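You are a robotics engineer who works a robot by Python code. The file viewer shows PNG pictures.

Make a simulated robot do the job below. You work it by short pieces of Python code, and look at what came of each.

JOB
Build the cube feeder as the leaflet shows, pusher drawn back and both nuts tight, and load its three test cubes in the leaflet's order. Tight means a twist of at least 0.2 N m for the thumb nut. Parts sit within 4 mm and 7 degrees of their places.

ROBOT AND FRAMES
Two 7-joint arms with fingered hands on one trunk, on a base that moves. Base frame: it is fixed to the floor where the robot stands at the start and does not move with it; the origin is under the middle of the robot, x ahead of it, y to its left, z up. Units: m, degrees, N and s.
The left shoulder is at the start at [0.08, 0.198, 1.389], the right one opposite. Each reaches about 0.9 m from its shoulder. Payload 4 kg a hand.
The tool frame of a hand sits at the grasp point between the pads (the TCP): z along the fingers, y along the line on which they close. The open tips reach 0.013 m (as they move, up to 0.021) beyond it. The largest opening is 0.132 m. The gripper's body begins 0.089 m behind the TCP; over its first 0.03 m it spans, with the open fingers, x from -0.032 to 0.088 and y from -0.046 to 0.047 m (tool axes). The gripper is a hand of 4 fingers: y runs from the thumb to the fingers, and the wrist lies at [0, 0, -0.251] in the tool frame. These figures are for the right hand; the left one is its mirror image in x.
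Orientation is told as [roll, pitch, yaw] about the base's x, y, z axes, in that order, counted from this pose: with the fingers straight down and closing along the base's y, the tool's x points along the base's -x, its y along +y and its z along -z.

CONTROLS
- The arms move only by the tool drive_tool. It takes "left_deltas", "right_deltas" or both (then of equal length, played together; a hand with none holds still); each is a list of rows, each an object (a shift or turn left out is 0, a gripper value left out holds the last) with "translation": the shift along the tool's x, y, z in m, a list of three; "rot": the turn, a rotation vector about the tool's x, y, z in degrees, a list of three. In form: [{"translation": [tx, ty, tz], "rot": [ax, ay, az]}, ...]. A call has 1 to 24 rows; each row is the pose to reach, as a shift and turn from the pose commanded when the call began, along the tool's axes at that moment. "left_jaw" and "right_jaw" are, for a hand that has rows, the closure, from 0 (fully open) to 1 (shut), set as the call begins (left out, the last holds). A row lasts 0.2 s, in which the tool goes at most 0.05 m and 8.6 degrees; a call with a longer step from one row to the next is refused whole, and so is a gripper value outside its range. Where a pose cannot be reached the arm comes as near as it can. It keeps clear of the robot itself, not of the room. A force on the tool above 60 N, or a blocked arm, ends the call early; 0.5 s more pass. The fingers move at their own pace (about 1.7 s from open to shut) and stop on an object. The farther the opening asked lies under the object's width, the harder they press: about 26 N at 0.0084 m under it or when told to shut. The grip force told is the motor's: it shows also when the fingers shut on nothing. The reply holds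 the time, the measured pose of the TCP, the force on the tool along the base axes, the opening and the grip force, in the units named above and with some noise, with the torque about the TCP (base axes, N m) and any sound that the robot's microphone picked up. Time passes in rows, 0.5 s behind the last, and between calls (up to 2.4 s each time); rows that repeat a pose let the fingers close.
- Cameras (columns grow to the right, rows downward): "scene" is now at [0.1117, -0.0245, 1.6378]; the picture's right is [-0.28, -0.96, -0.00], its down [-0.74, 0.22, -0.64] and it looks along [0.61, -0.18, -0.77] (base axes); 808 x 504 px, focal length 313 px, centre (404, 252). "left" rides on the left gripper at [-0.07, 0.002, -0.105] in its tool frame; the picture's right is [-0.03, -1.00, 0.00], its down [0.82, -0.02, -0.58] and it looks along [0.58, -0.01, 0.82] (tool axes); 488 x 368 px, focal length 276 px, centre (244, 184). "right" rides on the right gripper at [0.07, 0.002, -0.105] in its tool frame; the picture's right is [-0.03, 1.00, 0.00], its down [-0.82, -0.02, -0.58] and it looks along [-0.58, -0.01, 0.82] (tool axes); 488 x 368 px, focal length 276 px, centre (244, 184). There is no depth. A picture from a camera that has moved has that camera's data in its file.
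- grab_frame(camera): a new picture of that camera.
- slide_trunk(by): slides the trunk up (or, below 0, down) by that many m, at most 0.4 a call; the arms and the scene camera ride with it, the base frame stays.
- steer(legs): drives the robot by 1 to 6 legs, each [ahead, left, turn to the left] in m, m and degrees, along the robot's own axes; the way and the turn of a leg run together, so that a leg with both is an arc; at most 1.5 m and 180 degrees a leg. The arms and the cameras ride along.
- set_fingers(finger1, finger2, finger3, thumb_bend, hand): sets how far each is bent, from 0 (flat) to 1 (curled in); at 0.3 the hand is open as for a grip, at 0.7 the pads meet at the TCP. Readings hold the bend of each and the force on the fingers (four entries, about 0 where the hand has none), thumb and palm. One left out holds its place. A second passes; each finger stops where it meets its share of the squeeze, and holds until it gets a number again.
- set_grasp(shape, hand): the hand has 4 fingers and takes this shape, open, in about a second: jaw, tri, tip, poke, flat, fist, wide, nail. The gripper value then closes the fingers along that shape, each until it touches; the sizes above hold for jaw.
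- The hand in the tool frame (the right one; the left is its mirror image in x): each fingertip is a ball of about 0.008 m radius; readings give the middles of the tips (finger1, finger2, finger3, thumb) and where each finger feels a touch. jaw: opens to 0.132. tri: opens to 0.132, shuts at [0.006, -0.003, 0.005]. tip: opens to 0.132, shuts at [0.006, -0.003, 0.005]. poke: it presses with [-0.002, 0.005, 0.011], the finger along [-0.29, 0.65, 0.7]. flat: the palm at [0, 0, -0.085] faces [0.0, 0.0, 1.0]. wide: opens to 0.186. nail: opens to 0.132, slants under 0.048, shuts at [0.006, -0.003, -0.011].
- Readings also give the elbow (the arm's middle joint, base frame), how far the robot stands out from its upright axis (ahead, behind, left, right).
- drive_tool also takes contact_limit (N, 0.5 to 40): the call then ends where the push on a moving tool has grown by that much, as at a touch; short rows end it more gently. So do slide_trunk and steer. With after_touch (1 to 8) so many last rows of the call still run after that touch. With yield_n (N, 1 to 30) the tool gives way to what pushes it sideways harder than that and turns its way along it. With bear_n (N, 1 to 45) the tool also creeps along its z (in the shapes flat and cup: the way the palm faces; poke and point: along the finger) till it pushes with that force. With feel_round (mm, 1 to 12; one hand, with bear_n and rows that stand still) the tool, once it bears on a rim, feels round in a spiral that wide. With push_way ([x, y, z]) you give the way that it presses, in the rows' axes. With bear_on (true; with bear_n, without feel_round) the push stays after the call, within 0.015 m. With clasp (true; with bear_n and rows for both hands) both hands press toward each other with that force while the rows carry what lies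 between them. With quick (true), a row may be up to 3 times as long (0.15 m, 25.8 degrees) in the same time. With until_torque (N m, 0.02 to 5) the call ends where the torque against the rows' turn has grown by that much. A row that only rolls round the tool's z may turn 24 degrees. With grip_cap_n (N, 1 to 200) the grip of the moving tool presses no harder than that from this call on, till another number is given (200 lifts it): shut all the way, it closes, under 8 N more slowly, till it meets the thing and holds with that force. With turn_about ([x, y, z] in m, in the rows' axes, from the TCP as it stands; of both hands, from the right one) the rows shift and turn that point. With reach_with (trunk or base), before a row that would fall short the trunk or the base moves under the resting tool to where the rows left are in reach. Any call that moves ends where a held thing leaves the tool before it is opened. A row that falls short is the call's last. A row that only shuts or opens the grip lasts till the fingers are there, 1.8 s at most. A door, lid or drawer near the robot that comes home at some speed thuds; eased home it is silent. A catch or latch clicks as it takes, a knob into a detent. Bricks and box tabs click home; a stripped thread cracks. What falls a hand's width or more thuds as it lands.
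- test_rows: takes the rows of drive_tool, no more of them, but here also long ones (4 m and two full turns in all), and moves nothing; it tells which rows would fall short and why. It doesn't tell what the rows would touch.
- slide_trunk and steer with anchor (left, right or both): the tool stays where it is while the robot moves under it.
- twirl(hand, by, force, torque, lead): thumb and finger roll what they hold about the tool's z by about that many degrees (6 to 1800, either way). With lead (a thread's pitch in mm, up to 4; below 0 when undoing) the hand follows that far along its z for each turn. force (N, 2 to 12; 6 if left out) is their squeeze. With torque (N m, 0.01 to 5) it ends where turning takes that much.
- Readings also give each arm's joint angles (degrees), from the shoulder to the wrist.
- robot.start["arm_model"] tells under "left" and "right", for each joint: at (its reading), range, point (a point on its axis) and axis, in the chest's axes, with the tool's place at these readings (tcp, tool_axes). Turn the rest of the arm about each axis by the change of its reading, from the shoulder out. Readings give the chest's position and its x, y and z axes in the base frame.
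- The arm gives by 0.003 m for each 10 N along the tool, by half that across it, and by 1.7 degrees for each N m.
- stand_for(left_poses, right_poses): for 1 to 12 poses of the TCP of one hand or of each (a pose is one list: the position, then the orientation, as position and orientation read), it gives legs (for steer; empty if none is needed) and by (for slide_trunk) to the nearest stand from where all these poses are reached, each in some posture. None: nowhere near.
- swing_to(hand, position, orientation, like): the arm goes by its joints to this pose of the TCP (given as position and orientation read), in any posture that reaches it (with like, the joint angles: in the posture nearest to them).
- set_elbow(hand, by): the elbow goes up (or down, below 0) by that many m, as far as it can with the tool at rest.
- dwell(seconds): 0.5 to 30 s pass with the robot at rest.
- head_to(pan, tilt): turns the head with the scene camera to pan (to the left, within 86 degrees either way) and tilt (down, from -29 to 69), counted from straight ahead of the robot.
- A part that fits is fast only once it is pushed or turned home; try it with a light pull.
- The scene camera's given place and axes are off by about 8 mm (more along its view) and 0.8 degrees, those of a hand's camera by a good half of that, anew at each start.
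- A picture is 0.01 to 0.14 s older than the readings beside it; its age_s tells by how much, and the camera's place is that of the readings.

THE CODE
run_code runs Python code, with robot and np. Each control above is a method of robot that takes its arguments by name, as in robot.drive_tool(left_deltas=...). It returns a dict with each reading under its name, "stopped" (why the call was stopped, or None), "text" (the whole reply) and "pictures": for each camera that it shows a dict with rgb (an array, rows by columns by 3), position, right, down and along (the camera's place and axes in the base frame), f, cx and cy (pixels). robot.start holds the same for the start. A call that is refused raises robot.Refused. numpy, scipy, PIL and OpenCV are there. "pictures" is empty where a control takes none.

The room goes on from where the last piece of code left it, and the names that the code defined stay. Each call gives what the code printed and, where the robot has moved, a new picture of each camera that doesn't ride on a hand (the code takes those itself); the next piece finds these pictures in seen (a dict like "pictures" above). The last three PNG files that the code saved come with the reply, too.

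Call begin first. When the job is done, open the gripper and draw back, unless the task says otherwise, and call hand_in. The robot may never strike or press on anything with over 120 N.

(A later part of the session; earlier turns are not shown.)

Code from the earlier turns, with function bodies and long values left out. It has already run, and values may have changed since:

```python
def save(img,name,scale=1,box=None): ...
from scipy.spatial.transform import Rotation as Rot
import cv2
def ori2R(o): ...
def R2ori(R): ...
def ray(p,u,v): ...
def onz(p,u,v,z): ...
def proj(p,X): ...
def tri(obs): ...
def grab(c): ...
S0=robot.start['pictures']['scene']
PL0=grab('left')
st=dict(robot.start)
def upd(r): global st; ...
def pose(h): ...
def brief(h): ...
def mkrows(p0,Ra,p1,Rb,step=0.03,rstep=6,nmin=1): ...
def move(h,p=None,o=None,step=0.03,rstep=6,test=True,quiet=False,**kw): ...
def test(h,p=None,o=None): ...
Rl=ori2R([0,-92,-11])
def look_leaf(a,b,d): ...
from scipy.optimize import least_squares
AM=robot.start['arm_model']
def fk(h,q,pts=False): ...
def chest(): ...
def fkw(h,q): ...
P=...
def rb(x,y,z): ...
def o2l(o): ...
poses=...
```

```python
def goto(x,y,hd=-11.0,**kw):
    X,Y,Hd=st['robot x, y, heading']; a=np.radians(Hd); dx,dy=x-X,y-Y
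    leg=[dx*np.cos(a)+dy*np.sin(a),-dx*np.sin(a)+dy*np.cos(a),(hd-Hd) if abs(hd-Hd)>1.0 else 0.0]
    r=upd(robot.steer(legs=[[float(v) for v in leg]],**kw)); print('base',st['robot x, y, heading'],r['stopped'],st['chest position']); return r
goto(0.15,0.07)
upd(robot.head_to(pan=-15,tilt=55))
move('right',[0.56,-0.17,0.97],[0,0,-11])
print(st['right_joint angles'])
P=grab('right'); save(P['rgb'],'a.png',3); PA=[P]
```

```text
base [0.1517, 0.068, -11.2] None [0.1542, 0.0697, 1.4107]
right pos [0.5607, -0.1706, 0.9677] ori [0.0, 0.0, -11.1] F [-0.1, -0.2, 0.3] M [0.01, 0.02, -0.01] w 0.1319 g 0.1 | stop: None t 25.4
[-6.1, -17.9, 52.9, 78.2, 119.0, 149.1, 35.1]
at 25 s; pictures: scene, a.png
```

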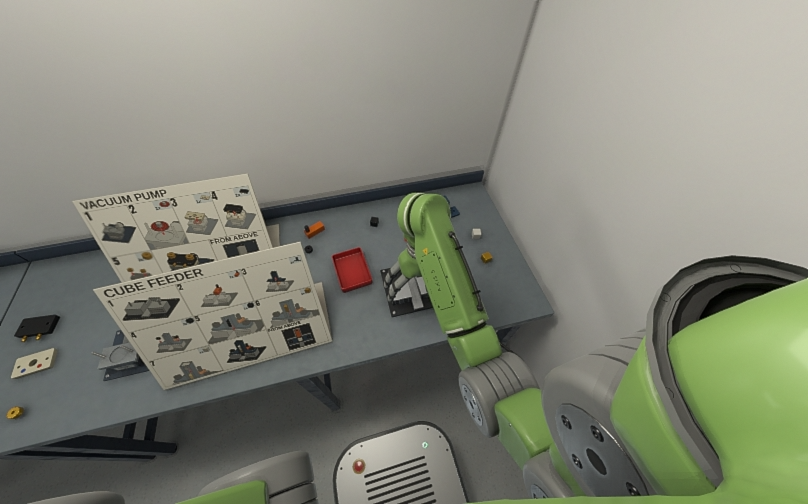

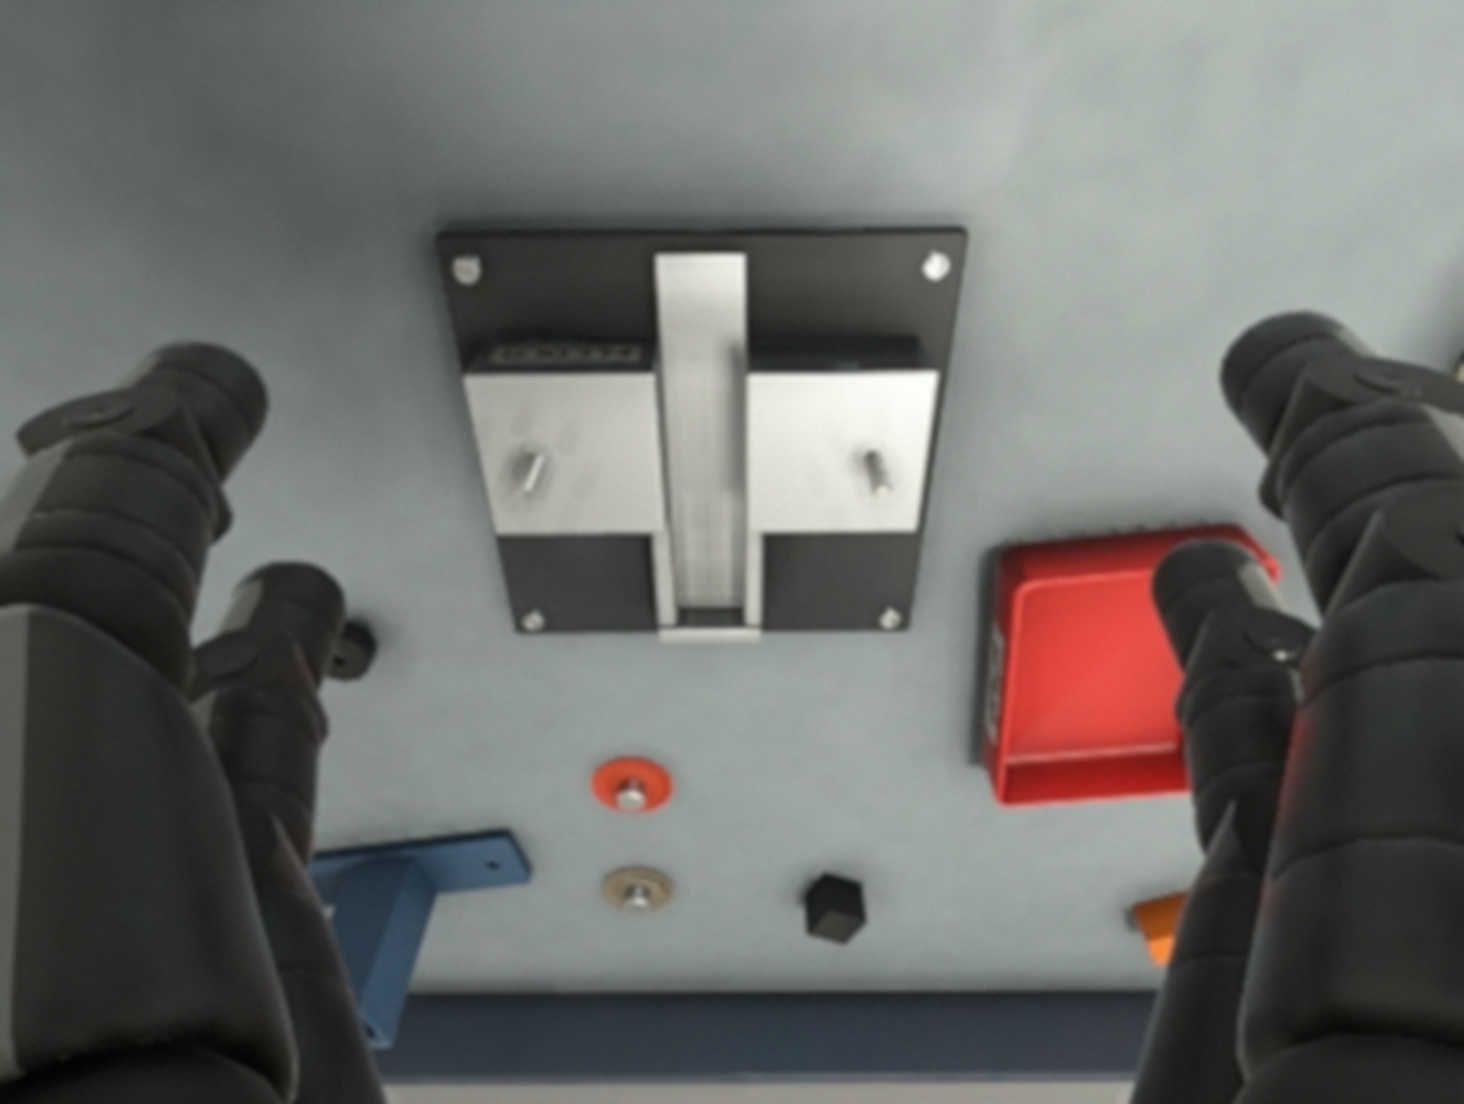

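```python
for uv in [(467,270),(936,266),(533,620),(891,618)]: print(onz(P,uv[0]/3,uv[1]/3,0.79))
C=np.mean([onz(P,uv[0]/3,uv[1]/3,0.79) for uv in [(467,270),(936,266),(533,620),(891,618)]],0); print(C)
def snap(h='right'):
    r=upd(robot.dwell(seconds=0.5))
    P=grab(h); P['tcp'],P['R']=pose(h); return P
camR=np.array([0.07,0.002,-0.105]); alR=np.array([-0.58,-0.01,0.82])
def lookat(X,o,d):
    R=ori2R(o); return np.array(X)-d*(R@alR)-R@camR
PA=[snap()]
for o,d in [([0,0,-11],0.28),([0,0,-60],0.30),([0,0,35],0.30),([0,0,79],0.30)]:
    p=lookat(C,o,d); print(p)
    move('right',p,o); PA.append(snap()); print(st['right_joint angles'])
def sheet(Ps,name,cols=2,scale=1.5):
    ims=[p['rgb'] for p in Ps]
    while len(ims)%cols: ims.append(np.zeros_like(ims[0]))
    save(np.vstack([np.hstack(ims[i:i+cols]) for i in range(0,len(ims),cols)]),name,scale)
sheet(PA[1:],'a.png')
```

```text
[ 0.55365538 -0.26140788  0.79      ]
[ 0.5872108  -0.10629235  0.79      ]
[ 0.70409183 -0.29420874  0.79      ]
[ 0.73793729 -0.13837953  0.79      ]
[ 0.64572383 -0.20007212  0.79      ]
[ 0.55517412 -0.18165607  0.9146    ]
right pos [0.5553, -0.1819, 0.9142] ori [0.1, 0.1, -11.1] F [-0.6, 0.9, 0.3] M [0.01, 0.0, 0.01] w 0.1319 g 0.1 | stop: None t 26.6
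[-4.3, -14.8, 40.5, 81.4, 128.7, 136.4, 43.0]
[ 0.59458985 -0.10950548  0.931     ]
right pos [0.5943, -0.1101, 0.9325] ori [0.0, 0.1, -60.0] F [0.2, 0.5, 0.1] M [-0.02, 0.0, -0.01] w 0.1319 g 0.1 | stop: None t 29.3
[-15.1, -3.1, 31.5, 81.9, 124.5, 142.3, 98.1]
[ 0.55995844 -0.25890492  0.931     ]
right pos [0.56, -0.2582, 0.9318] ori [0.1, 0.1, 35.0] F [0.0, 0.4, 0.0] M [-0.03, 0.03, -0.01] w 0.1319 g 0.1 | stop: None t 33.6
[6.9, -14.7, 49.8, 71.4, 129.4, 135.4, -13.6]
[ 0.62489806 -0.30197054  0.931     ]
right pos [0.6258, -0.3019, 0.9288] ori [0.5, 0.2, 79.2] F [0.0, 0.1, -0.7] M [-0.02, 0.02, 0.0] w 0.1319 g 0.0 | stop: None t 36.2
[9.4, 2.1, 46.6, 52.3, 135.1, 126.2, -54.4]
at 37 s; pictures: scene, a.png
```

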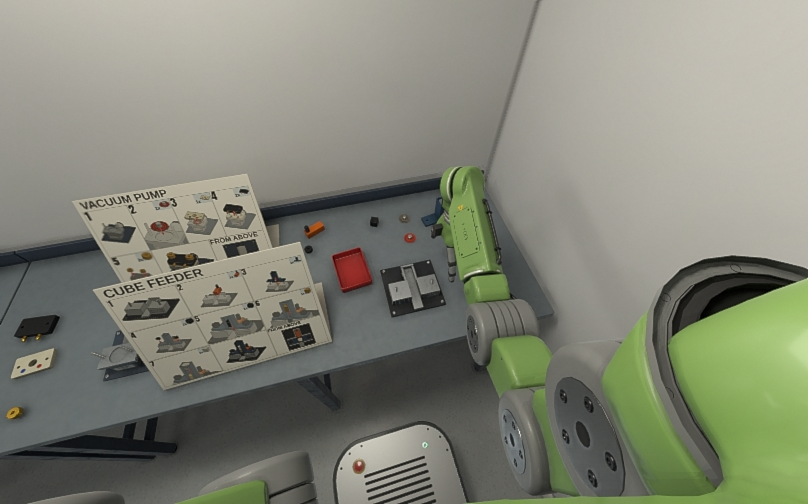

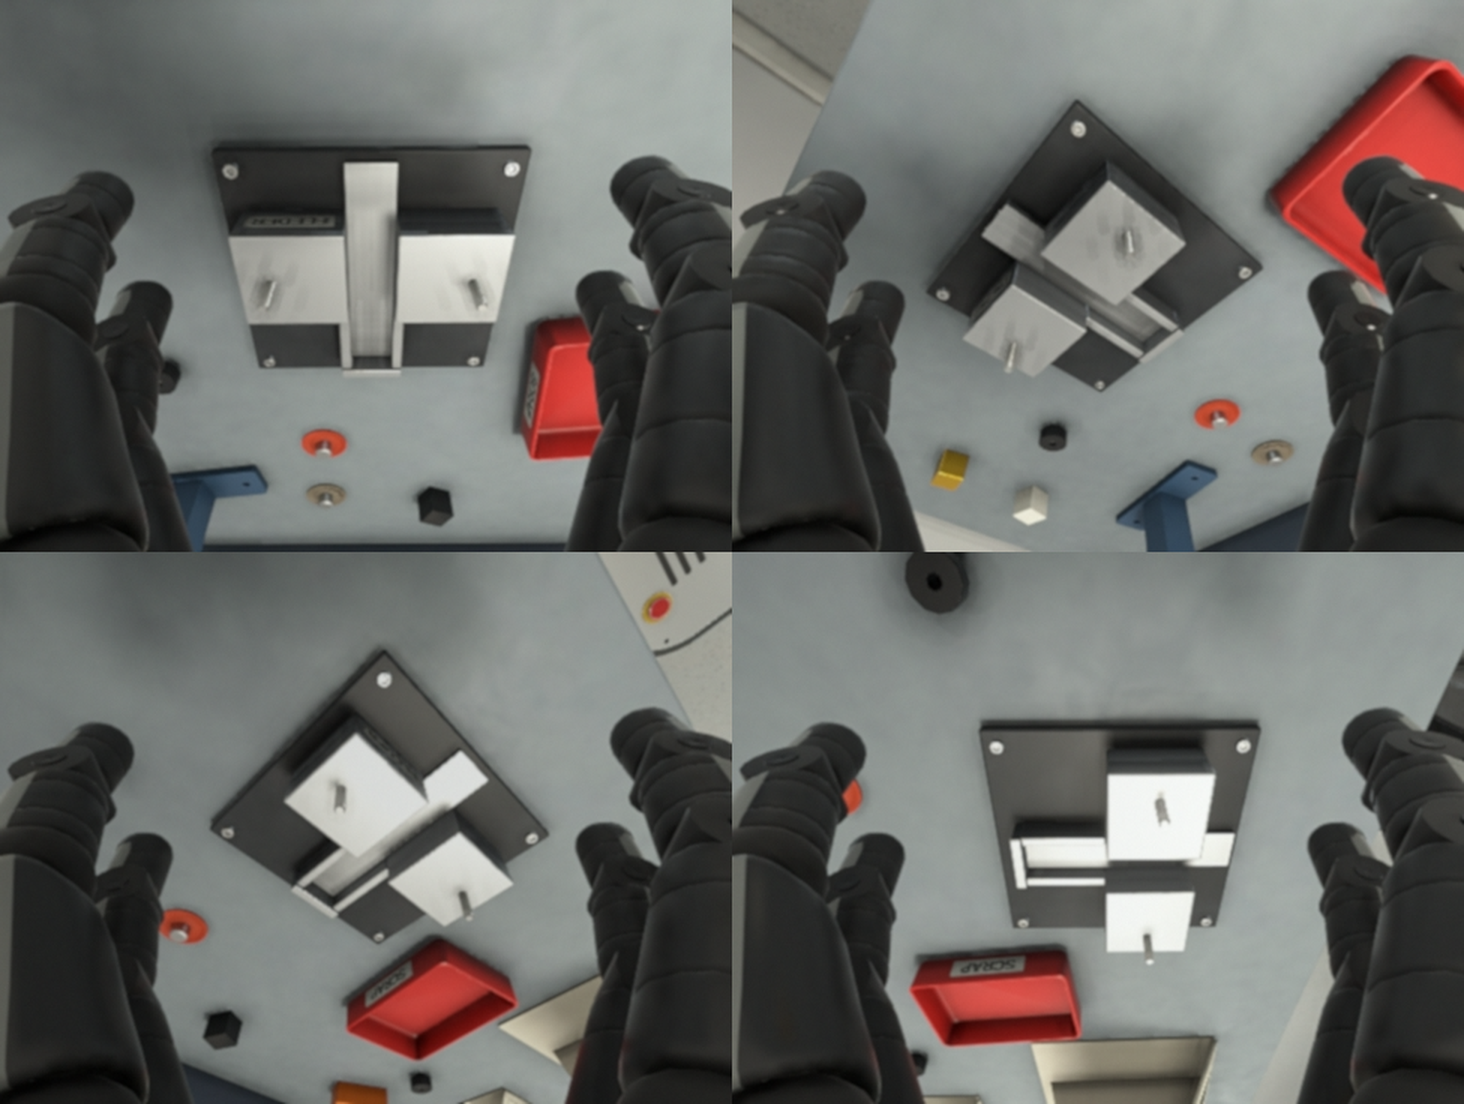

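```python
def Rz(a): return Rot.from_euler('z',a,degrees=True).as_matrix()
def Rtilt(yaw,fw=0,side=0,hd=-11):
    # vertical tool with given yaw, then fingers tilted forward (fw) / to the left (side) in bench axes
    return Rz(hd)@Rot.from_euler('xy',[side,-fw],degrees=True).as_matrix()@Rz(-hd)@ori2R([0,0,yaw])
def lookatR(X,R,d): return np.array(X)-d*(R@alR)-R@camR
for R,d in [(Rtilt(125,12),0.30),(Rtilt(169,30),0.27),(Rtilt(169,10),0.30),(Rtilt(100,25,-10),0.28)]:
    p=lookatR(C,R,d); print(p)
    r=test('right',p,R)
    if 'every row' not in r['text']: continue
    move('right',p,R); PA.append(snap()); print(st['right_joint angles'])
sheet(PA[5:],'a.png')
```

```text
[ 0.67418981 -0.2799348   0.94332854]
every row is in reach
right fingertips at the last pose, as now bent (base frame): [[0.625, -0.337, 0.932], [0.605, -0.308, 0.926], [0.724, -0.223, 0.949], [0.744, -0.252, 0.954]]
right pos [0.6731, -0.2782, 0.9444] ori [-8.6, 8.5, 124.2] F [0.2, 0.4, 0.1] M [0.0, -0.03, -0.02] w 0.1319 g 0.1 | stop: None t 38.7
[6.0, -1.6, 48.4, 57.0, 145.1, 111.7, -88.0]
[ 0.66207944 -0.20396444  0.93410536]
every row is in reach
right fingertips at the last pose, as now bent (base frame): [[0.666, -0.281, 0.939], [0.636, -0.276, 0.921], [0.663, -0.13, 0.921], [0.694, -0.136, 0.939]]
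right pos [0.6623, -0.2051, 0.9351] ori [0.3, 30.0, 169.4] F [0.7, -0.6, -0.2] M [-0.04, -0.02, 0.0] w 0.1319 g 0.0 | stop: None t 41.3
[-4.0, -22.3, 48.5, 76.6, 152.9, 86.5, -111.7]
[ 0.72203673 -0.21592457  0.9469173 ]
every row is in reach
right fingertips at the last pose, as now bent (base frame): [[0.726, -0.292, 0.945], [0.691, -0.285, 0.939], [0.719, -0.14, 0.939], [0.754, -0.147, 0.945]]
right pos [0.7215, -0.2154, 0.9474] ori [0.1, 10.2, 168.9] F [0.6, -0.1, -0.8] M [0.02, 0.03, 0.0] w 0.1319 g 0.1 | stop: None t 43.2
[-3.1, 8.5, 46.1, 45.6, 144.2, 109.3, -122.2]
[ 0.60524329 -0.25699193  0.92851001]
every row is in reach
right fingertips at the last pose, as now bent (base frame): [[0.541, -0.289, 0.904], [0.538, -0.255, 0.893], [0.674, -0.228, 0.944], [0.677, -0.263, 0.954]]
right pos [0.6049, -0.2585, 0.9275] ori [-20.9, 17.3, 94.5] F [0.0, 0.1, -0.1] M [0.0, -0.04, 0.01] w 0.1319 g 0.1 | stop: None t 46.6
[-0.9, -25.4, 44.8, 84.8, 140.8, 95.1, -47.1]
at 47 s; pictures: scene, a.png
```

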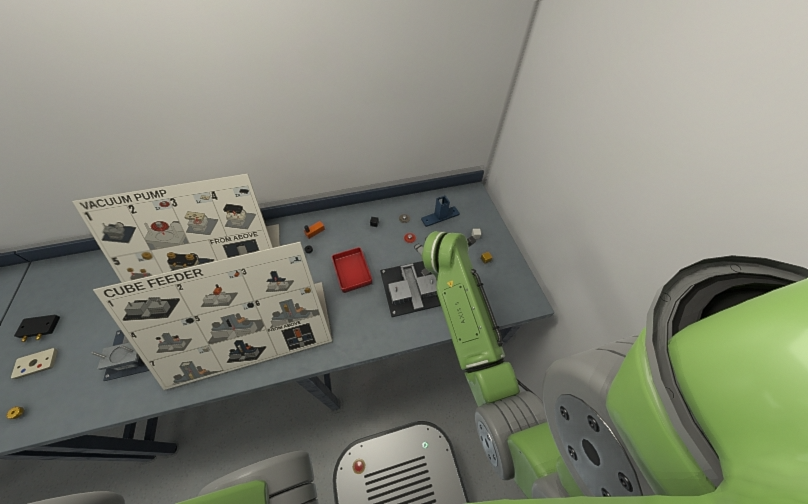

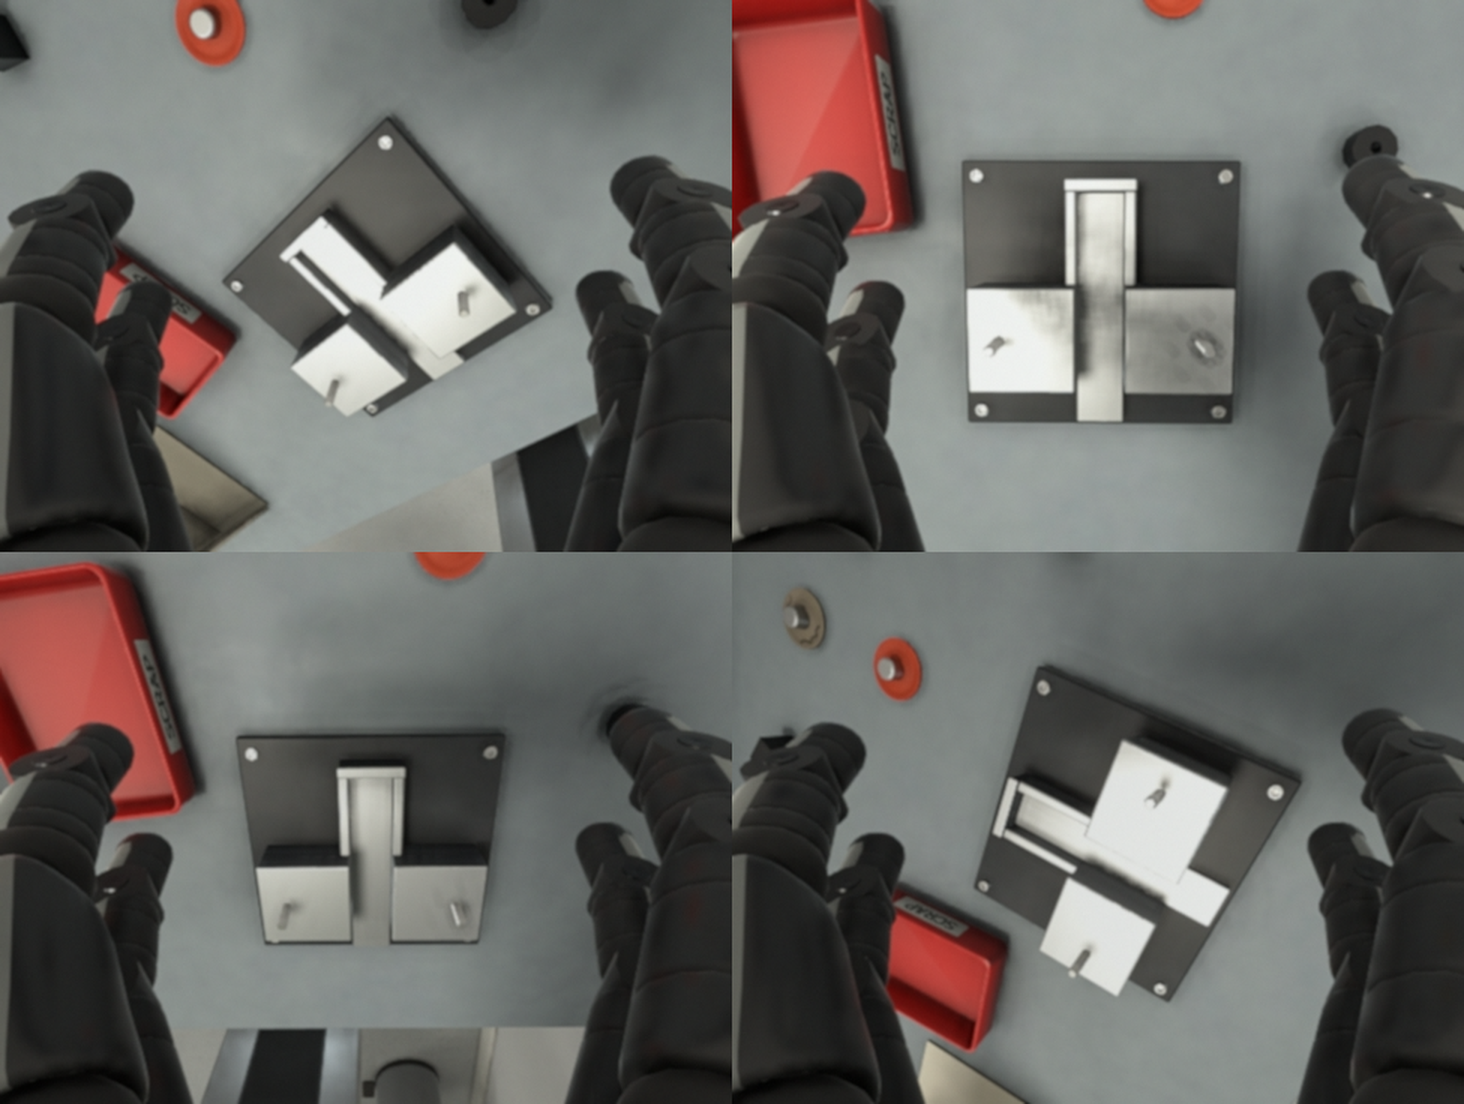

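```python
def blob(P,uv,rad=9):
    g=P['rgb'].astype(float).mean(2)
    u,v=uv
    for rad in (rad,6,6):
        yy,xx=np.mgrid[0:g.shape[0],0:g.shape[1]]
        m=(xx-u)**2+(yy-v)**2<=rad**2
        lo=np.percentile(g[m],15); hi=g[m].max()
        w=np.clip((g-(lo+0.35*(hi-lo)))/(0.25*(hi-lo)),0,1)*m
        u,v=(w*xx).sum()/w.sum(),(w*yy).sum()/w.sum()
    return np.array([u+0.5,v+0.5])
# order: near-right, near-left, far-right, far-left
picks={0:[(467/3,270/3),(936/3,266/3),(533/3,620/3),(891/3,618/3)]}
def sh(i,pts):
    ox=(i%2)*732; oy=(i//2)*552
    return [None if p is None else ((p[0]-ox)/1.5,(p[1]-oy)/1.5) for p in pts]
picks[1]=sh(0,[(230,172),(512,169),(269,361),(474,360)])
picks[2]=sh(1,[(943,294),(1078,129),(1100,385),(1245,272)])
picks[3]=sh(2,[(384,680),(531,839),(227,833),(379,936)])
picks[4]=sh(3,[(1243,746),(1207,921),(996,748),(1022,922)])
picks[5]=sh(0,[(533,309),(371,408),(385,142),(236,286)])
picks[6]=sh(1,[(1219,412),(982,410),(1226,177),(976,176)])
picks[7]=sh(2,[None,None,(490,752),(251,754)])
picks[8]=sh(3,[(1275,792),(1160,989),(1043,688),(983,885)])
obs=[]
for i,pp in picks.items():
    for j,p in enumerate(pp):
        if p is None: continue
        b=blob(PA[i],(p[0]-.5,p[1]-.5),5); obs.append((i,j,b))
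        if np.linalg.norm(b-p)>1.0: print('diff',i,j,b-p)
def camRt(P): return np.array([P['right'],P['down'],P['along']]).T,np.array(P['position'])
for P in PA:
    Rc,t=camRt(P); print(np.round(P['R'].T@(t-P['tcp']),4),np.round(P['R'].T@Rc[:,2],3),np.round(P['R'].T@Rc[:,0],3))
def proj2(P,X,c):
    Rc,t=camRt(P); t=t+Rc@c[:3]; Rc=Rc@Rot.from_rotvec(c[3:6]).as_matrix()
    x=Rc.T@(X-t); xy=x[:2]/x[2]; xy=xy*(1+c[7]*(xy@xy))
    return np.array([P['cx'],P['cy']])+P['f']*(1+c[6])*xy
def res(z,w):
    c=z[:8]; X=z[8:].reshape(-1,3)
    return np.concatenate([np.concatenate([proj2(PA[i],X[j],c)-b for i,j,b in obs])/0.5,c[:3]/0.004,c[3:6]/0.008,c[6:]/w])
X0=np.array([onz(PA[0],*picks[0][j],0.79) for j in range(4)])
for w in (1e-6,0.05):
    s=least_squares(res,np.r_[np.zeros(8),X0.ravel()],args=(w,))
    print(np.round(s.x[:8],4),'\n',np.round(s.x[8:].reshape(-1,3),4),np.sqrt(np.mean((s.fun[:-8]*0.5)**2)))
    print(np.round(np.sqrt(np.diag(np.linalg.inv(s.jac.T@s.jac)))[:11],4))
print(np.round(s.fun[:-8].reshape(-1,2).T*0.5,1))
```

```text
diff 0 2 [0.50322151 2.77473376]
diff 0 3 [-0.05239615  2.25007123]
diff 1 2 [0.64800203 3.77622047]
diff 1 3 [-0.18915947  3.39938451]
diff 2 2 [-0.06830574  4.3287304 ]
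diff 3 3 [0.43540002 3.5749372 ]
diff 4 1 [-0.53115288  4.2076537 ]
diff 4 3 [0.86158962 3.28245543]
diff 5 1 [-2.4483015  -4.66850286]
diff 8 3 [0.32132847 1.23845233]
[ 0.0705  0.0018 -0.1068] [-0.576 -0.016  0.817] [-0.028  1.     0.   ]
[ 0.0706  0.0023 -0.1071] [-0.576 -0.016  0.817] [-0.027  1.     0.   ]
[ 0.0697  0.0007 -0.1049] [-0.578 -0.012  0.816] [-0.024  1.    -0.002]
[ 0.0709  0.0018 -0.105 ] [-0.577 -0.014  0.817] [-0.026  1.    -0.001]
[ 0.0699  0.0025 -0.1069] [-0.579 -0.015  0.815] [-0.025  1.     0.001]
[ 0.0706  0.0024 -0.1057] [-0.577 -0.014  0.817] [-0.024  1.     0.001]
[ 0.069   0.0025 -0.1065] [-0.578 -0.014  0.816] [-0.023  1.     0.001]
[ 0.0696  0.004  -0.1052] [-0.579 -0.016  0.815] [-0.027  1.     0.001]
[ 0.0708  0.0023 -0.1075] [-0.576 -0.015  0.817] [-0.026  1.    -0.   ]
[-0.002   0.0019  0.0082  0.0106  0.0006 -0.0065  0.      0.    ] 
 [[ 0.552  -0.2546  0.8098]
 [ 0.5821 -0.113   0.8087]
 [ 0.6891 -0.2834  0.8122]
 [ 0.7182 -0.1425  0.8119]] 1.1654973523276186
[0.0009 0.0007 0.0021 0.0025 0.0033 0.0053 0.     0.     0.0008 0.0007
 0.0007]
[-0.0019  0.0021  0.0061  0.0113  0.0004 -0.0064  0.0007  0.0425] 
 [[ 0.5519 -0.2546  0.8097]
 [ 0.5821 -0.1129  0.8086]
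 [ 0.6892 -0.2836  0.8122]
 [ 0.7184 -0.1424  0.8119]] 1.1633885059661961
[0.0009 0.0007 0.0028 0.0026 0.0033 0.0053 0.0094 0.0317 0.0008 0.0007
 0.0007]
[[ 0.5  0.5 -0.2  0.4  0.4 -0.8 -1.1 -0.3  0.1  1.3  0.2  0.6 -0.5 -0.7
  -1.  -0.7  0.7 -0.   0.4  0.5  0.9  2.8  0.3 -0.1 -0.2 -1.   0.7 -0.3
  -0.5 -0.9 -0.4 -0.3 -0.6 -0.3]
 [ 0.1  0.5 -0.3 -0.1 -0.2  0.1 -1.  -0.8 -0.  -0.4 -1.6  1.6  1.   0.8
   2.2 -0.3 -1.4 -4.2 -0.7 -2.2  0.6  5.4  0.7  1.2  0.1 -1.3 -0.5 -0.1
  -0.   0.1 -0.  -0.1  0.4  0.4]]
at 47 s; pictures: none, as the robot has not moved
```

```python
from scipy import ndimage as ndi
def blob(P,uv,rad=7):
    g=P['rgb'].astype(float).mean(2)
    u,v=int(round(uv[0])),int(round(uv[1]))
    sub=g[v-rad:v+rad+1,u-rad:u+rad+1]
    z=8; big=cv2.resize(sub,None,fx=z,fy=z,interpolation=cv2.INTER_CUBIC)
    lo=np.percentile(sub,15); hi=sub[rad-2:rad+3,rad-2:rad+3].max()
    for fr in (0.45,0.55,0.65,0.75):
        lab,n=ndi.label(big>lo+fr*(hi-lo))
        c=lab[(rad-2)*z:(rad+3)*z,(rad-2)*z:(rad+3)*z]; k=np.bincount(c[c>0]).argmax()
        m=ndi.binary_fill_holes(lab==k)
        if not(m[0].any() or m[-1].any() or m[:,0].any() or m[:,-1].any()): break
    yy,xx=np.nonzero(m)
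    return np.array([u-rad+(xx.mean()+.5)/z,v-rad+(yy.mean()+.5)/z])
obs=[]
for i,pp in picks.items():
    for j,p in enumerate(pp):
        if p is None or (i,j)==(5,1): continue
        b=blob(PA[i],(p[0]-.5,p[1]-.5)); 
        if np.linalg.norm(b-p)>1.0: print('diff',i,j,b-p); b=np.array(p)
        obs.append((i,j,b))
for w in (0.05,1e-6):
    s=least_squares(res,np.r_[np.zeros(8),X0.ravel()],args=(w,))
    print(np.round(s.x[:8],4),'\n',np.round(s.x[8:].reshape(-1,3),4),np.sqrt(np.mean((s.fun[:-8]*0.5)**2)))
print(np.round(s.fun[:-8].reshape(-1,2).T*0.5,1))
```

```text
diff 1 2 [0.54634784 1.08801451]
diff 4 1 [-0.58803517  0.96693425]
diff 4 3 [0.93700459 0.96967564]
[-0.0029 -0.001   0.0063 -0.0017  0.0041 -0.0041  0.0043 -0.0014] 
 [[ 0.5517 -0.2545  0.8102]
 [ 0.5811 -0.1132  0.8106]
 [ 0.689  -0.2834  0.8106]
 [ 0.7185 -0.1424  0.8107]] 0.5251284385221583
[-0.0029 -0.0009  0.007  -0.0014  0.0041 -0.0041  0.      0.    ] 
 [[ 0.5516 -0.2546  0.8103]
 [ 0.581  -0.1132  0.8107]
 [ 0.689  -0.2835  0.8107]
 [ 0.7186 -0.1423  0.8108]] 0.5239636504147097
[[ 0.1  0.4  0.   0.2 -0.  -0.5  0.  -0.9 -0.2 -0.1 -0.1  0.1 -0.2  0.1
  -0.4 -0.5  1.   0.2  0.8  1.5  0.6  0.7  0.1 -0.5 -0.3  0.  -0.2 -1.1
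  -0.9 -0.3  0.1  0.2  0.2]
 [-0.1 -0.2  0.3  0.2  0.1  0.1  0.9 -0.2 -0.1 -0.   0.1  0.4  0.9  0.6
   0.9  0.6 -1.2 -0.4 -1.4 -0.5  0.3  0.3  0.2 -0.7 -0.  -0.2 -0.  -0.5
  -0.4  0.4 -0.2  0.3 -0.3]]
at 47 s; pictures: none, as the robot has not moved
```

```python
CAL=s.x[:8].copy(); SCR=s.x[8:].reshape(-1,3)
def fix(P,c=None):
    c=CAL if c is None else c
    Q=dict(P); Rc,t=camRt(P); t=t+Rc@c[:3]; Rc=Rc@Rot.from_rotvec(c[3:6]).as_matrix()
    Q['position']=t;Q['right'],Q['down'],Q['along']=Rc.T; Q['raw']=P; return Q
QA=[fix(P) for P in PA]
def snapr(): return fix(snap('right'))
FO=SCR.mean(0); FO[2]=0; FH=-11.8
def f2w(p): return FO+Rz(FH)@np.array(p,float)
def w2f(p): return Rz(FH).T@(np.array(p,float)-FO)
print(np.round([w2f(x) for x in SCR],4))
def T(d):
    X,e=tri([(QA[i],*(sh((i-1)%4,[p])[0])) for i,p in d.items()]); return np.round(w2f(X),4),np.round(np.abs(e).max(),1)
print('Rblock near-right',T({1:(230,237),2:(964,338),3:(357,732),4:(1214,773),5:(514,309),6:(1233,393),7:(481,941),8:(1227,786)}))
print('Rblock far-right',T({1:(248,324),2:(1031,377),3:(285,801),4:(1108,774),5:(455,241),6:(1234,290),7:(487,866),8:(1122,741)}))
print('Lblock near-left',T({1:(514,235),2:(1112,178),3:(512,883),4:(1185,950),5:(347,415),6:(970,391),7:(263,940),8:(1118,994)}))
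print('Lblock far-left',T({1:(495,323),2:(1185,243),3:(445,925),4:(1106,950),5:(292,367),6:(967,289),7:(257,867),8:(1041,948)}))
print('Rstud top',T({1:(265,305),2:(1010,369),3:(339,809),4:(1164,821),5:(464,311),6:(1212,354),7:(463,921),8:(1150,802)}))
print('Lstud top',T({1:(484,305),2:(1132,253),3:(468,917),4:(1150,961),5:(329,403),6:(990,353),7:(282,922),8:(1072,973)}))
def ortho(Q,z,c=(0,0),half=(0.1,0.1),res=0.00025,frame=True):
    # picture: up = +u (forward), left = +v
    us=c[0]+half[0]-(np.arange(int(round(2*half[0]/res)))+.5)*res; vs=c[1]+half[1]-(np.arange(int(round(2*half[1]/res)))+.5)*res
    U,V=np.meshgrid(us,vs,indexing='ij'); X=np.stack([U,V,np.full_like(U,z)],-1)@Rz(FH).T+FO
    d=X-Q['position']; zz=d@Q['along']
    mx=(Q['cx']+Q['f']*(d@Q['right'])/zz-0.5).astype(np.float32); my=(Q['cy']+Q['f']*(d@Q['down'])/zz-0.5).astype(np.float32)
    return cv2.remap(np.ascontiguousarray(Q['rgb']).astype(np.uint8),mx,my,cv2.INTER_CUBIC)
def grid(im,c,half,res,step=0.01,col=(0,255,255)):
    im=im.copy(); ov=im.copy()
    for u in np.arange(np.ceil((c[0]-half[0])/step),np.floor((c[0]+half[0])/step)+1)*step:
        y=int(round((c[0]+half[0]-u)/res-.5)); cv2.line(ov,(0,y),(im.shape[1],y),col,1); cv2.putText(im,'%d'%round(u*1000),(2,y-2),0,0.4,(255,255,0),1);cv2.putText(ov,'%d'%round(u*1000),(2,y-2),0,0.4,(255,255,0),1)
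    for v in np.arange(np.ceil((c[1]-half[1])/step),np.floor((c[1]+half[1])/step)+1)*step:
        x=int(round((c[1]+half[1]-v)/res-.5)); cv2.line(ov,(x,0),(x,im.shape[0]),col,1); cv2.putText(im,'%d'%round(v*1000),(x+2,12),0,0.4,(255,255,0),1);cv2.putText(ov,'%d'%round(v*1000),(x+2,12),0,0.4,(255,255,0),1)
    return (0.7*im+0.3*ov).astype(np.uint8)
def og(Q,z,c=(0,0),half=(0.1,0.1),res=0.00025,step=0.01,gam=1.0):
    im=ortho(Q,z,c,half,res)
    if gam!=1: im=(255*(im/255.)**gam).astype(np.uint8)
    return grid(im,c,half,res,step)
```

```text
[[-0.0702 -0.0721  0.8103]
 [-0.0703  0.0724  0.8107]
 [ 0.0702 -0.0723  0.8107]
 [ 0.0703  0.072   0.8108]]
Rblock near-right (array([-0.0473, -0.0704,  0.8388]), np.float64(3.0))
Rblock far-right (array([ 0.0078, -0.0701,  0.8393]), np.float64(1.8))
Lblock near-left (array([-0.0475,  0.0706,  0.838 ]), np.float64(1.4))
Lblock far-left (array([0.0076, 0.0696, 0.8389]), np.float64(1.4))
Rstud top (array([-0.0195, -0.0535,  0.8581]), np.float64(2.1))
Lstud top (array([-0.0198,  0.054 ,  0.8589]), np.float64(2.2))
at 47 s; pictures: none, as the robot has not moved
```

```python
print('stop rear-left top',T({2:(1183,335),3:(335,917),4:(1016,887),5:(281,257),6:(1065,180),7:(337,768),8:(993,834)}))
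print('stop rear-right top',T({2:(1146,366),3:(292,888),4:(1010,839),5:(322,217),6:(1137,180),7:(405,768),8:(1010,779)}))
print('floor front-right',T({1:(345,163),2:(982,234),3:(462,751),4:(1234,833),6:(1122,421),8:(1228,890)}))
print('floor front-left',T({1:(397,163),2:(1011,204),3:(487,779),4:(1229,864),6:(1078,421),8:(1209,925)}))
print('rail end right',T({6:(1136,284),7:(402,854),4:(1105,838)}))
print('rail end left',T({6:(1067,284),7:(341,855),4:(1105,885),8:(1072,873),3:(388,880)}))
save(np.hstack([og(QA[6],0.8387,half=(0.09,0.085)),og(QA[6],0.828,half=(0.09,0.085))]),'a.png')
save(np.hstack([og(QA[7],0.828,half=(0.09,0.085)),og(QA[1],0.828,half=(0.09,0.085))]),'b.png')
```

```text
stop rear-left top (array([0.0657, 0.0189, 0.8282]), np.float64(2.1))
stop rear-right top (array([ 0.066 , -0.0196,  0.8278]), np.float64(1.9))
floor front-right (array([-0.0752, -0.0129,  0.8129]), np.float64(1.0))
floor front-left (array([-0.0751,  0.0134,  0.8124]), np.float64(2.7))
rail end right (array([ 0.0096, -0.02  ,  0.8279]), np.float64(0.3))
rail end left (array([0.0099, 0.0176, 0.8293]), np.float64(1.3))
at 47 s; pictures: a.png, b.png
```

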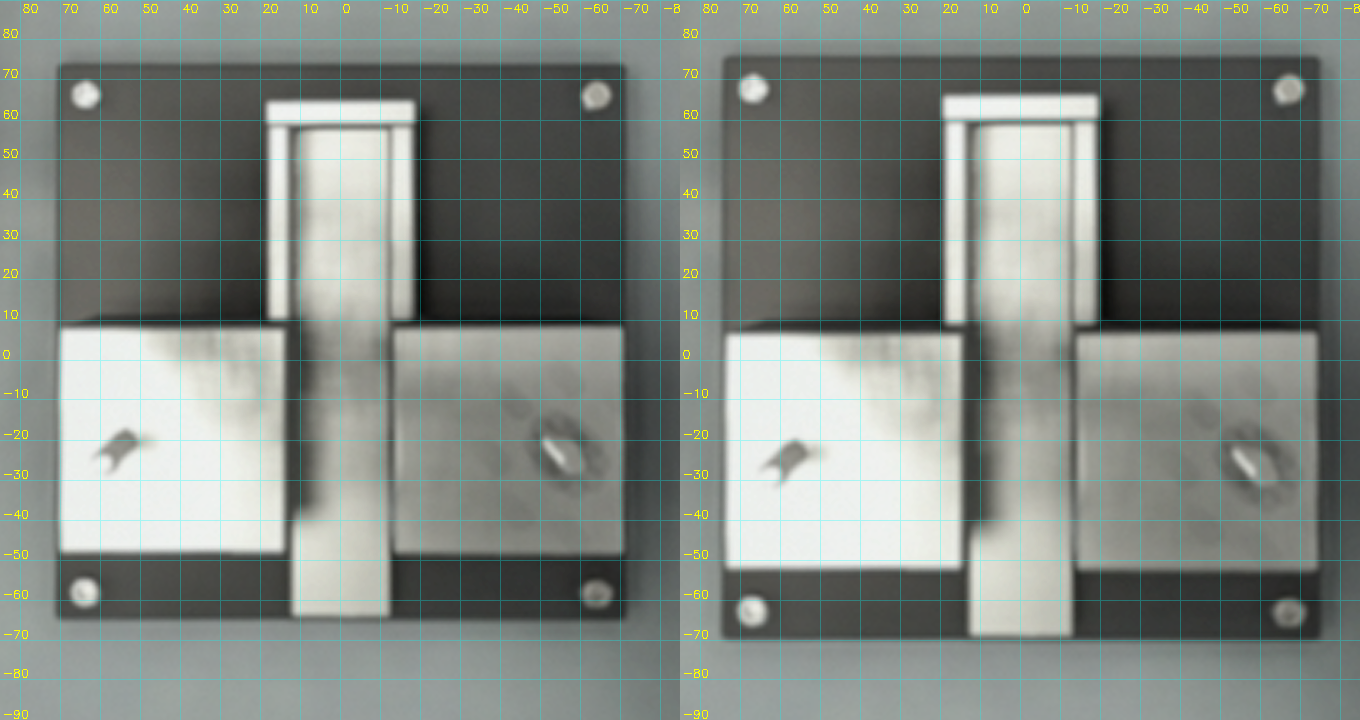

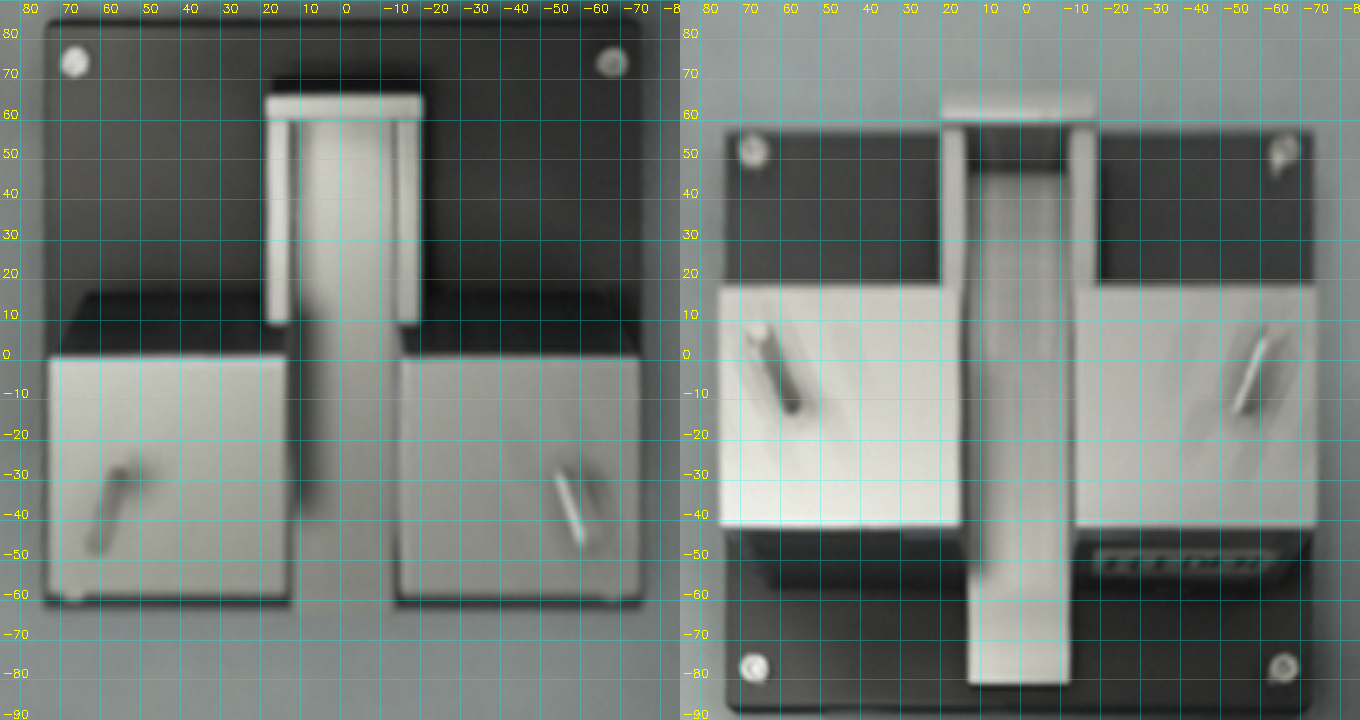

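```python
SA=seen['scene']
QB=[]
for p,R in [([0.66,-0.25,1.02],Rtilt(79,10,30)),([0.78,-0.25,1.02],Rtilt(79,25,30))]:
    r=test('right',p,R)
    if 'every row' not in r['text']: continue
    move('right',p,R); QB.append(snapr()); print(st['right_joint angles'])
sheet(QB,'a.png')
```

```text
every row is in reach
right fingertips at the last pose, as now bent (base frame): [[0.589, -0.249, 0.995], [0.592, -0.218, 1.013], [0.735, -0.246, 1.039], [0.732, -0.277, 1.021]]
right pos [0.6608, -0.2497, 1.0198] ori [-11.6, -29.7, 85.1] F [-0.2, -0.3, -0.4] M [-0.01, 0.0, 0.03] w 0.1319 g 0.0 | stop: None t 50.1
[18.1, 3.4, 49.3, 56.3, 162.0, 136.2, -62.0]
right hand would fall short: row 2, 3 (row 2: joint 5 at its end (1 is at the shoulder); short by 0.032 m and 4.0 degrees; another posture of the arm reaches the last pose; with reach_with the robot looks for a place from which the rows are in reach)
right fingertips at the last pose, as now bent (base frame): [[0.717, -0.251, 0.978], [0.716, -0.219, 0.994], [0.847, -0.246, 1.056], [0.848, -0.278, 1.04]]
at 51 s; pictures: scene, a.png
```

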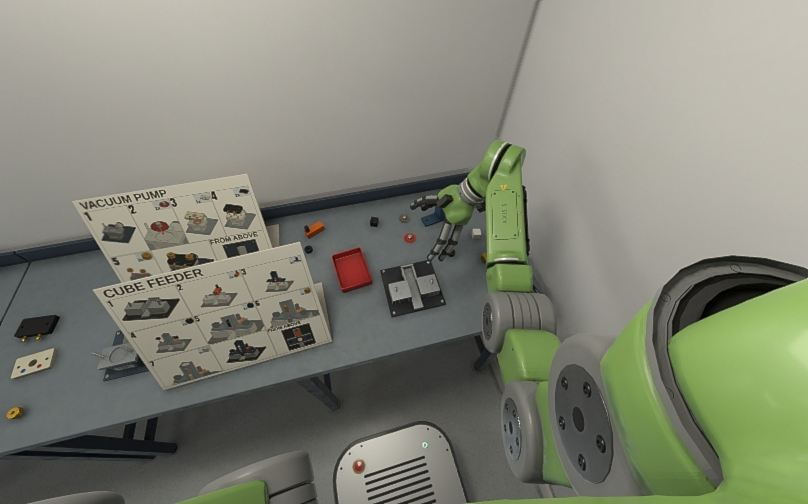

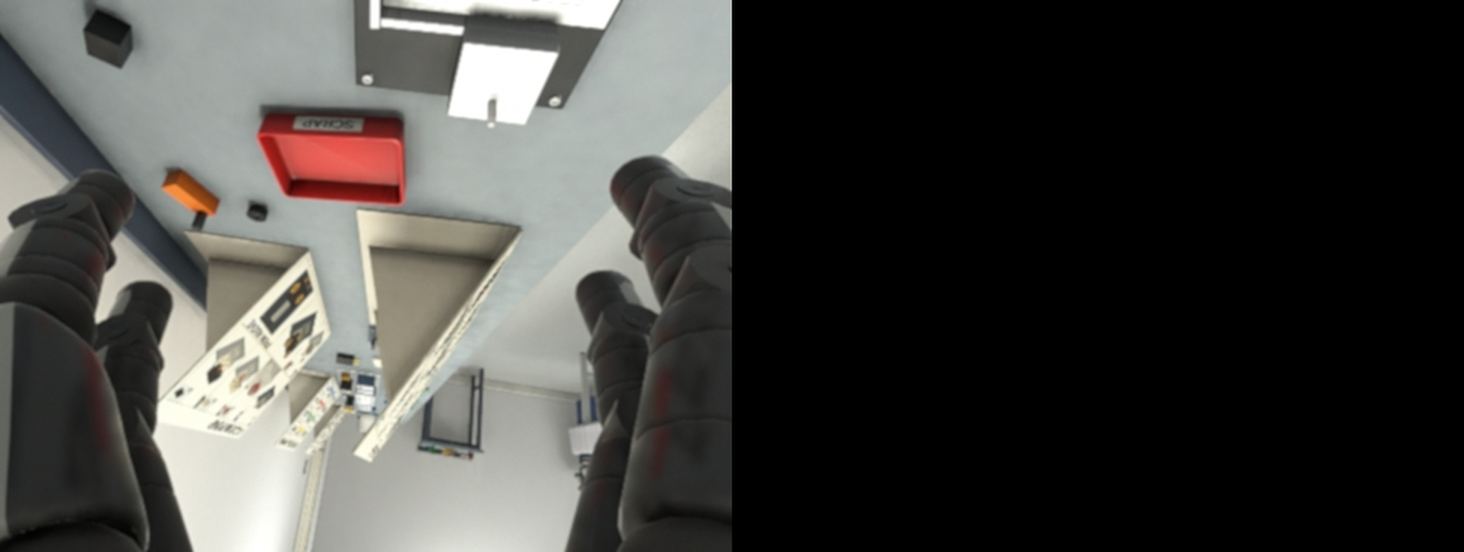

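```python
Q=QB[0]
def pf(Q,u,v,z,s=1.5): X=onz(Q,u/s,v/s,z); return np.round(X,4),np.round(w2f(X),4)
for n,uv in dict(L1front=(521,229),L1rear=(357,209),L2front=(309,249),L2rear=(186,231)).items(): print(n,pf(Q,*uv,0.80))
print('nut1',pf(Q,257,211,0.808),'pusher',pf(Q,190,193,0.815),'black',pf(Q,108,38,0.812))
X=tri([(Q,353/1.5,452/1.5),(SA,299,242),(S0,305,216)]); print(X,w2f(X[0]))
X=tri([(Q,160/1.5,401/1.5),(SA,248,174),(S0,275,157)]); print(X,w2f(X[0]))
print('base in fixture frame',w2f([*st['robot x, y, heading'][:2],0]))
for n,uv in dict(corner=(553,315),back=(485,182)).items(): print(n,pf(SA,*uv,0.80,1))
print(pf(SA,333,400,0,1),pf(SA,478,370,0,1),pf(SA,400,422,0.2,1))
```

```text
L1front (array([0.5821, 0.0812, 0.8   ]), array([-0.109 ,  0.2629,  0.8   ]))
L1rear (array([0.7725, 0.0484, 0.8   ]), array([0.0841, 0.2697, 0.8   ]))
L2front (array([0.8715, 0.1561, 0.8   ]), array([0.159 , 0.3953, 0.8   ]))
L2rear (array([1.0598, 0.118 , 0.8   ]), array([0.351 , 0.3966, 0.8   ]))
nut1 (array([0.9028, 0.0464, 0.808 ]), array([0.2121, 0.2943, 0.808 ])) pusher (array([9.688e-01, 8.000e-04, 8.150e-01]), array([0.2859, 0.2633, 0.815 ])) black (array([ 0.915 , -0.1918,  0.812 ]), array([0.2726, 0.0637, 0.812 ]))
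(array([0.74031273, 0.05633849, 1.07508984]), [array([-7.9,  5.8]), array([0.8, 2.5]), array([-0. ,  2.9])]) [0.05094318 0.27086682 1.07508984]
(array([1.03039617, 0.12528576, 1.06682034]), [array([-15.1,   9.8]), array([-0.9,  4.6]), array([0.1, 5.7])]) [0.32079695 0.39767798 1.06682034]
base in fixture frame [-0.52761536  0.16191292  0.        ]
corner (array([ 0.3957, -0.5245,  0.8   ]), array([-0.1676, -0.3682,  0.8   ]))
back (array([ 0.9503, -0.67  ,  0.8   ]), array([ 0.405 , -0.3972,  0.8   ]))
(array([0.6587, 0.2128, 0.    ]), array([-0.0609,  0.4074,  0.    ])) (array([ 0.4657, -0.4962,  0.    ]), array([-0.1049, -0.3261,  0.    ])) (array([ 0.409 , -0.0288,  0.2   ]), array([-0.256 ,  0.1197,  0.2   ]))
at 51 s; pictures: none, as the robot has not moved
```

```python
def Rv(y): return ori2R([0,0,FH+y])   # upright tool, yaw y relative to the fixture
def mv(p,y=None,R=None,**kw):
    if R is None and y is not None: R=Rv(y)
    kw.setdefault('quiet',True); r=move('right',f2w(p),R,**kw); fb(); return r
def fb():
    o=st['right_orientation']
    print('f',np.round(w2f(st['right_position']),4),'ori',[o[0],o[1],round(o[2]-FH,1)],'F',np.round(Rz(FH).T@st['right_contact_force'],1),'M',st['right_moment'],'w',st['right_width'],'g',st['right_grip_force'],'stop:',st.get('stopped'),'q',st['right_joint angles'])
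def gof(u,v,hd=0,**kw):
    p=f2w([u,v,0]); r=goto(p[0],p[1],FH+hd,**kw); print('base f',np.round(w2f([*st['robot x, y, heading'][:2],0]),3)); return r
mv([-0.04,0.05,1.0],60)
gof(-0.40,0.10); fb()
```

```text
f [-0.0391  0.0516  1.0016] ori [0.0, -0.1, 59.8] F [-0.1 -0.2 -0.1] M [0.0, 0.02, 0.02] w 0.1319 g 0.0 stop: None q [-10.8, -11.5, 61.4, 63.4, 118.9, 149.3, -19.6]
base [0.2648, -0.017, -11.4] None [0.2693, -0.0171, 1.4102]
base f [-0.4    0.102  0.   ]
f [ 0.0907 -0.0128  0.9995] ori [0.1, -0.1, 59.8] F [ 1.  -0.1  0. ] M [0.04, 0.03, 0.01] w 0.1319 g 0.1 stop: None q [-10.9, -11.4, 61.5, 63.2, 118.7, 149.4, -19.6]
at 54 s; pictures: scene
```

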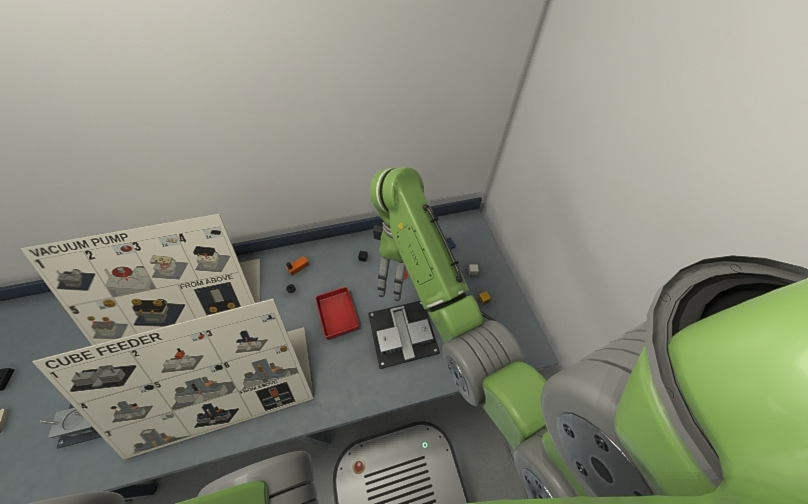

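```python
print('column',onz(PL0,520/2,325/2,0.2),onz(PL0,520/2,160/2,0.2),onz(PL0,392/2,230/2,0.2),onz(PL0,660/2,230/2,0.2))
mv([0.05,-0.16,1.0],40)
gof(-0.335,0.07,30); fb()
print(st['stands out'],w2f(st['left_position']))
```

```text
column [-0.10316902 -0.00426155  0.2       ] [0.20915333 0.01391295 0.2       ] [0.08475439 0.23173774 0.2       ] [ 0.09650655 -0.23871858  0.2       ]
f [ 0.0476 -0.1576  1.0018] ori [0.0, 0.0, 40.2] F [ 1.5  0.3 -0.6] M [0.03, 0.03, -0.03] w 0.1319 g 0.0 stop: None q [10.7, -23.0, 67.0, 70.3, 116.8, 151.8, -23.6]
base [0.3305, -0.0449, 18.1] None [0.3303, -0.0436, 1.4107]
base f [-0.33   0.088  0.   ]
f [0.1885 0.0816 1.0013] ori [0.0, 0.0, 69.7] F [ 0.3 -0.4  0. ] M [0.02, 0.0, 0.01] w 0.1319 g 0.0 stop: None q [10.7, -23.1, 67.2, 70.3, 116.6, 151.9, -23.7]
[0.517, 0.275, 0.661, 0.346] [-0.60285973  0.65852035  1.0191    ]
at 58 s; pictures: scene
```

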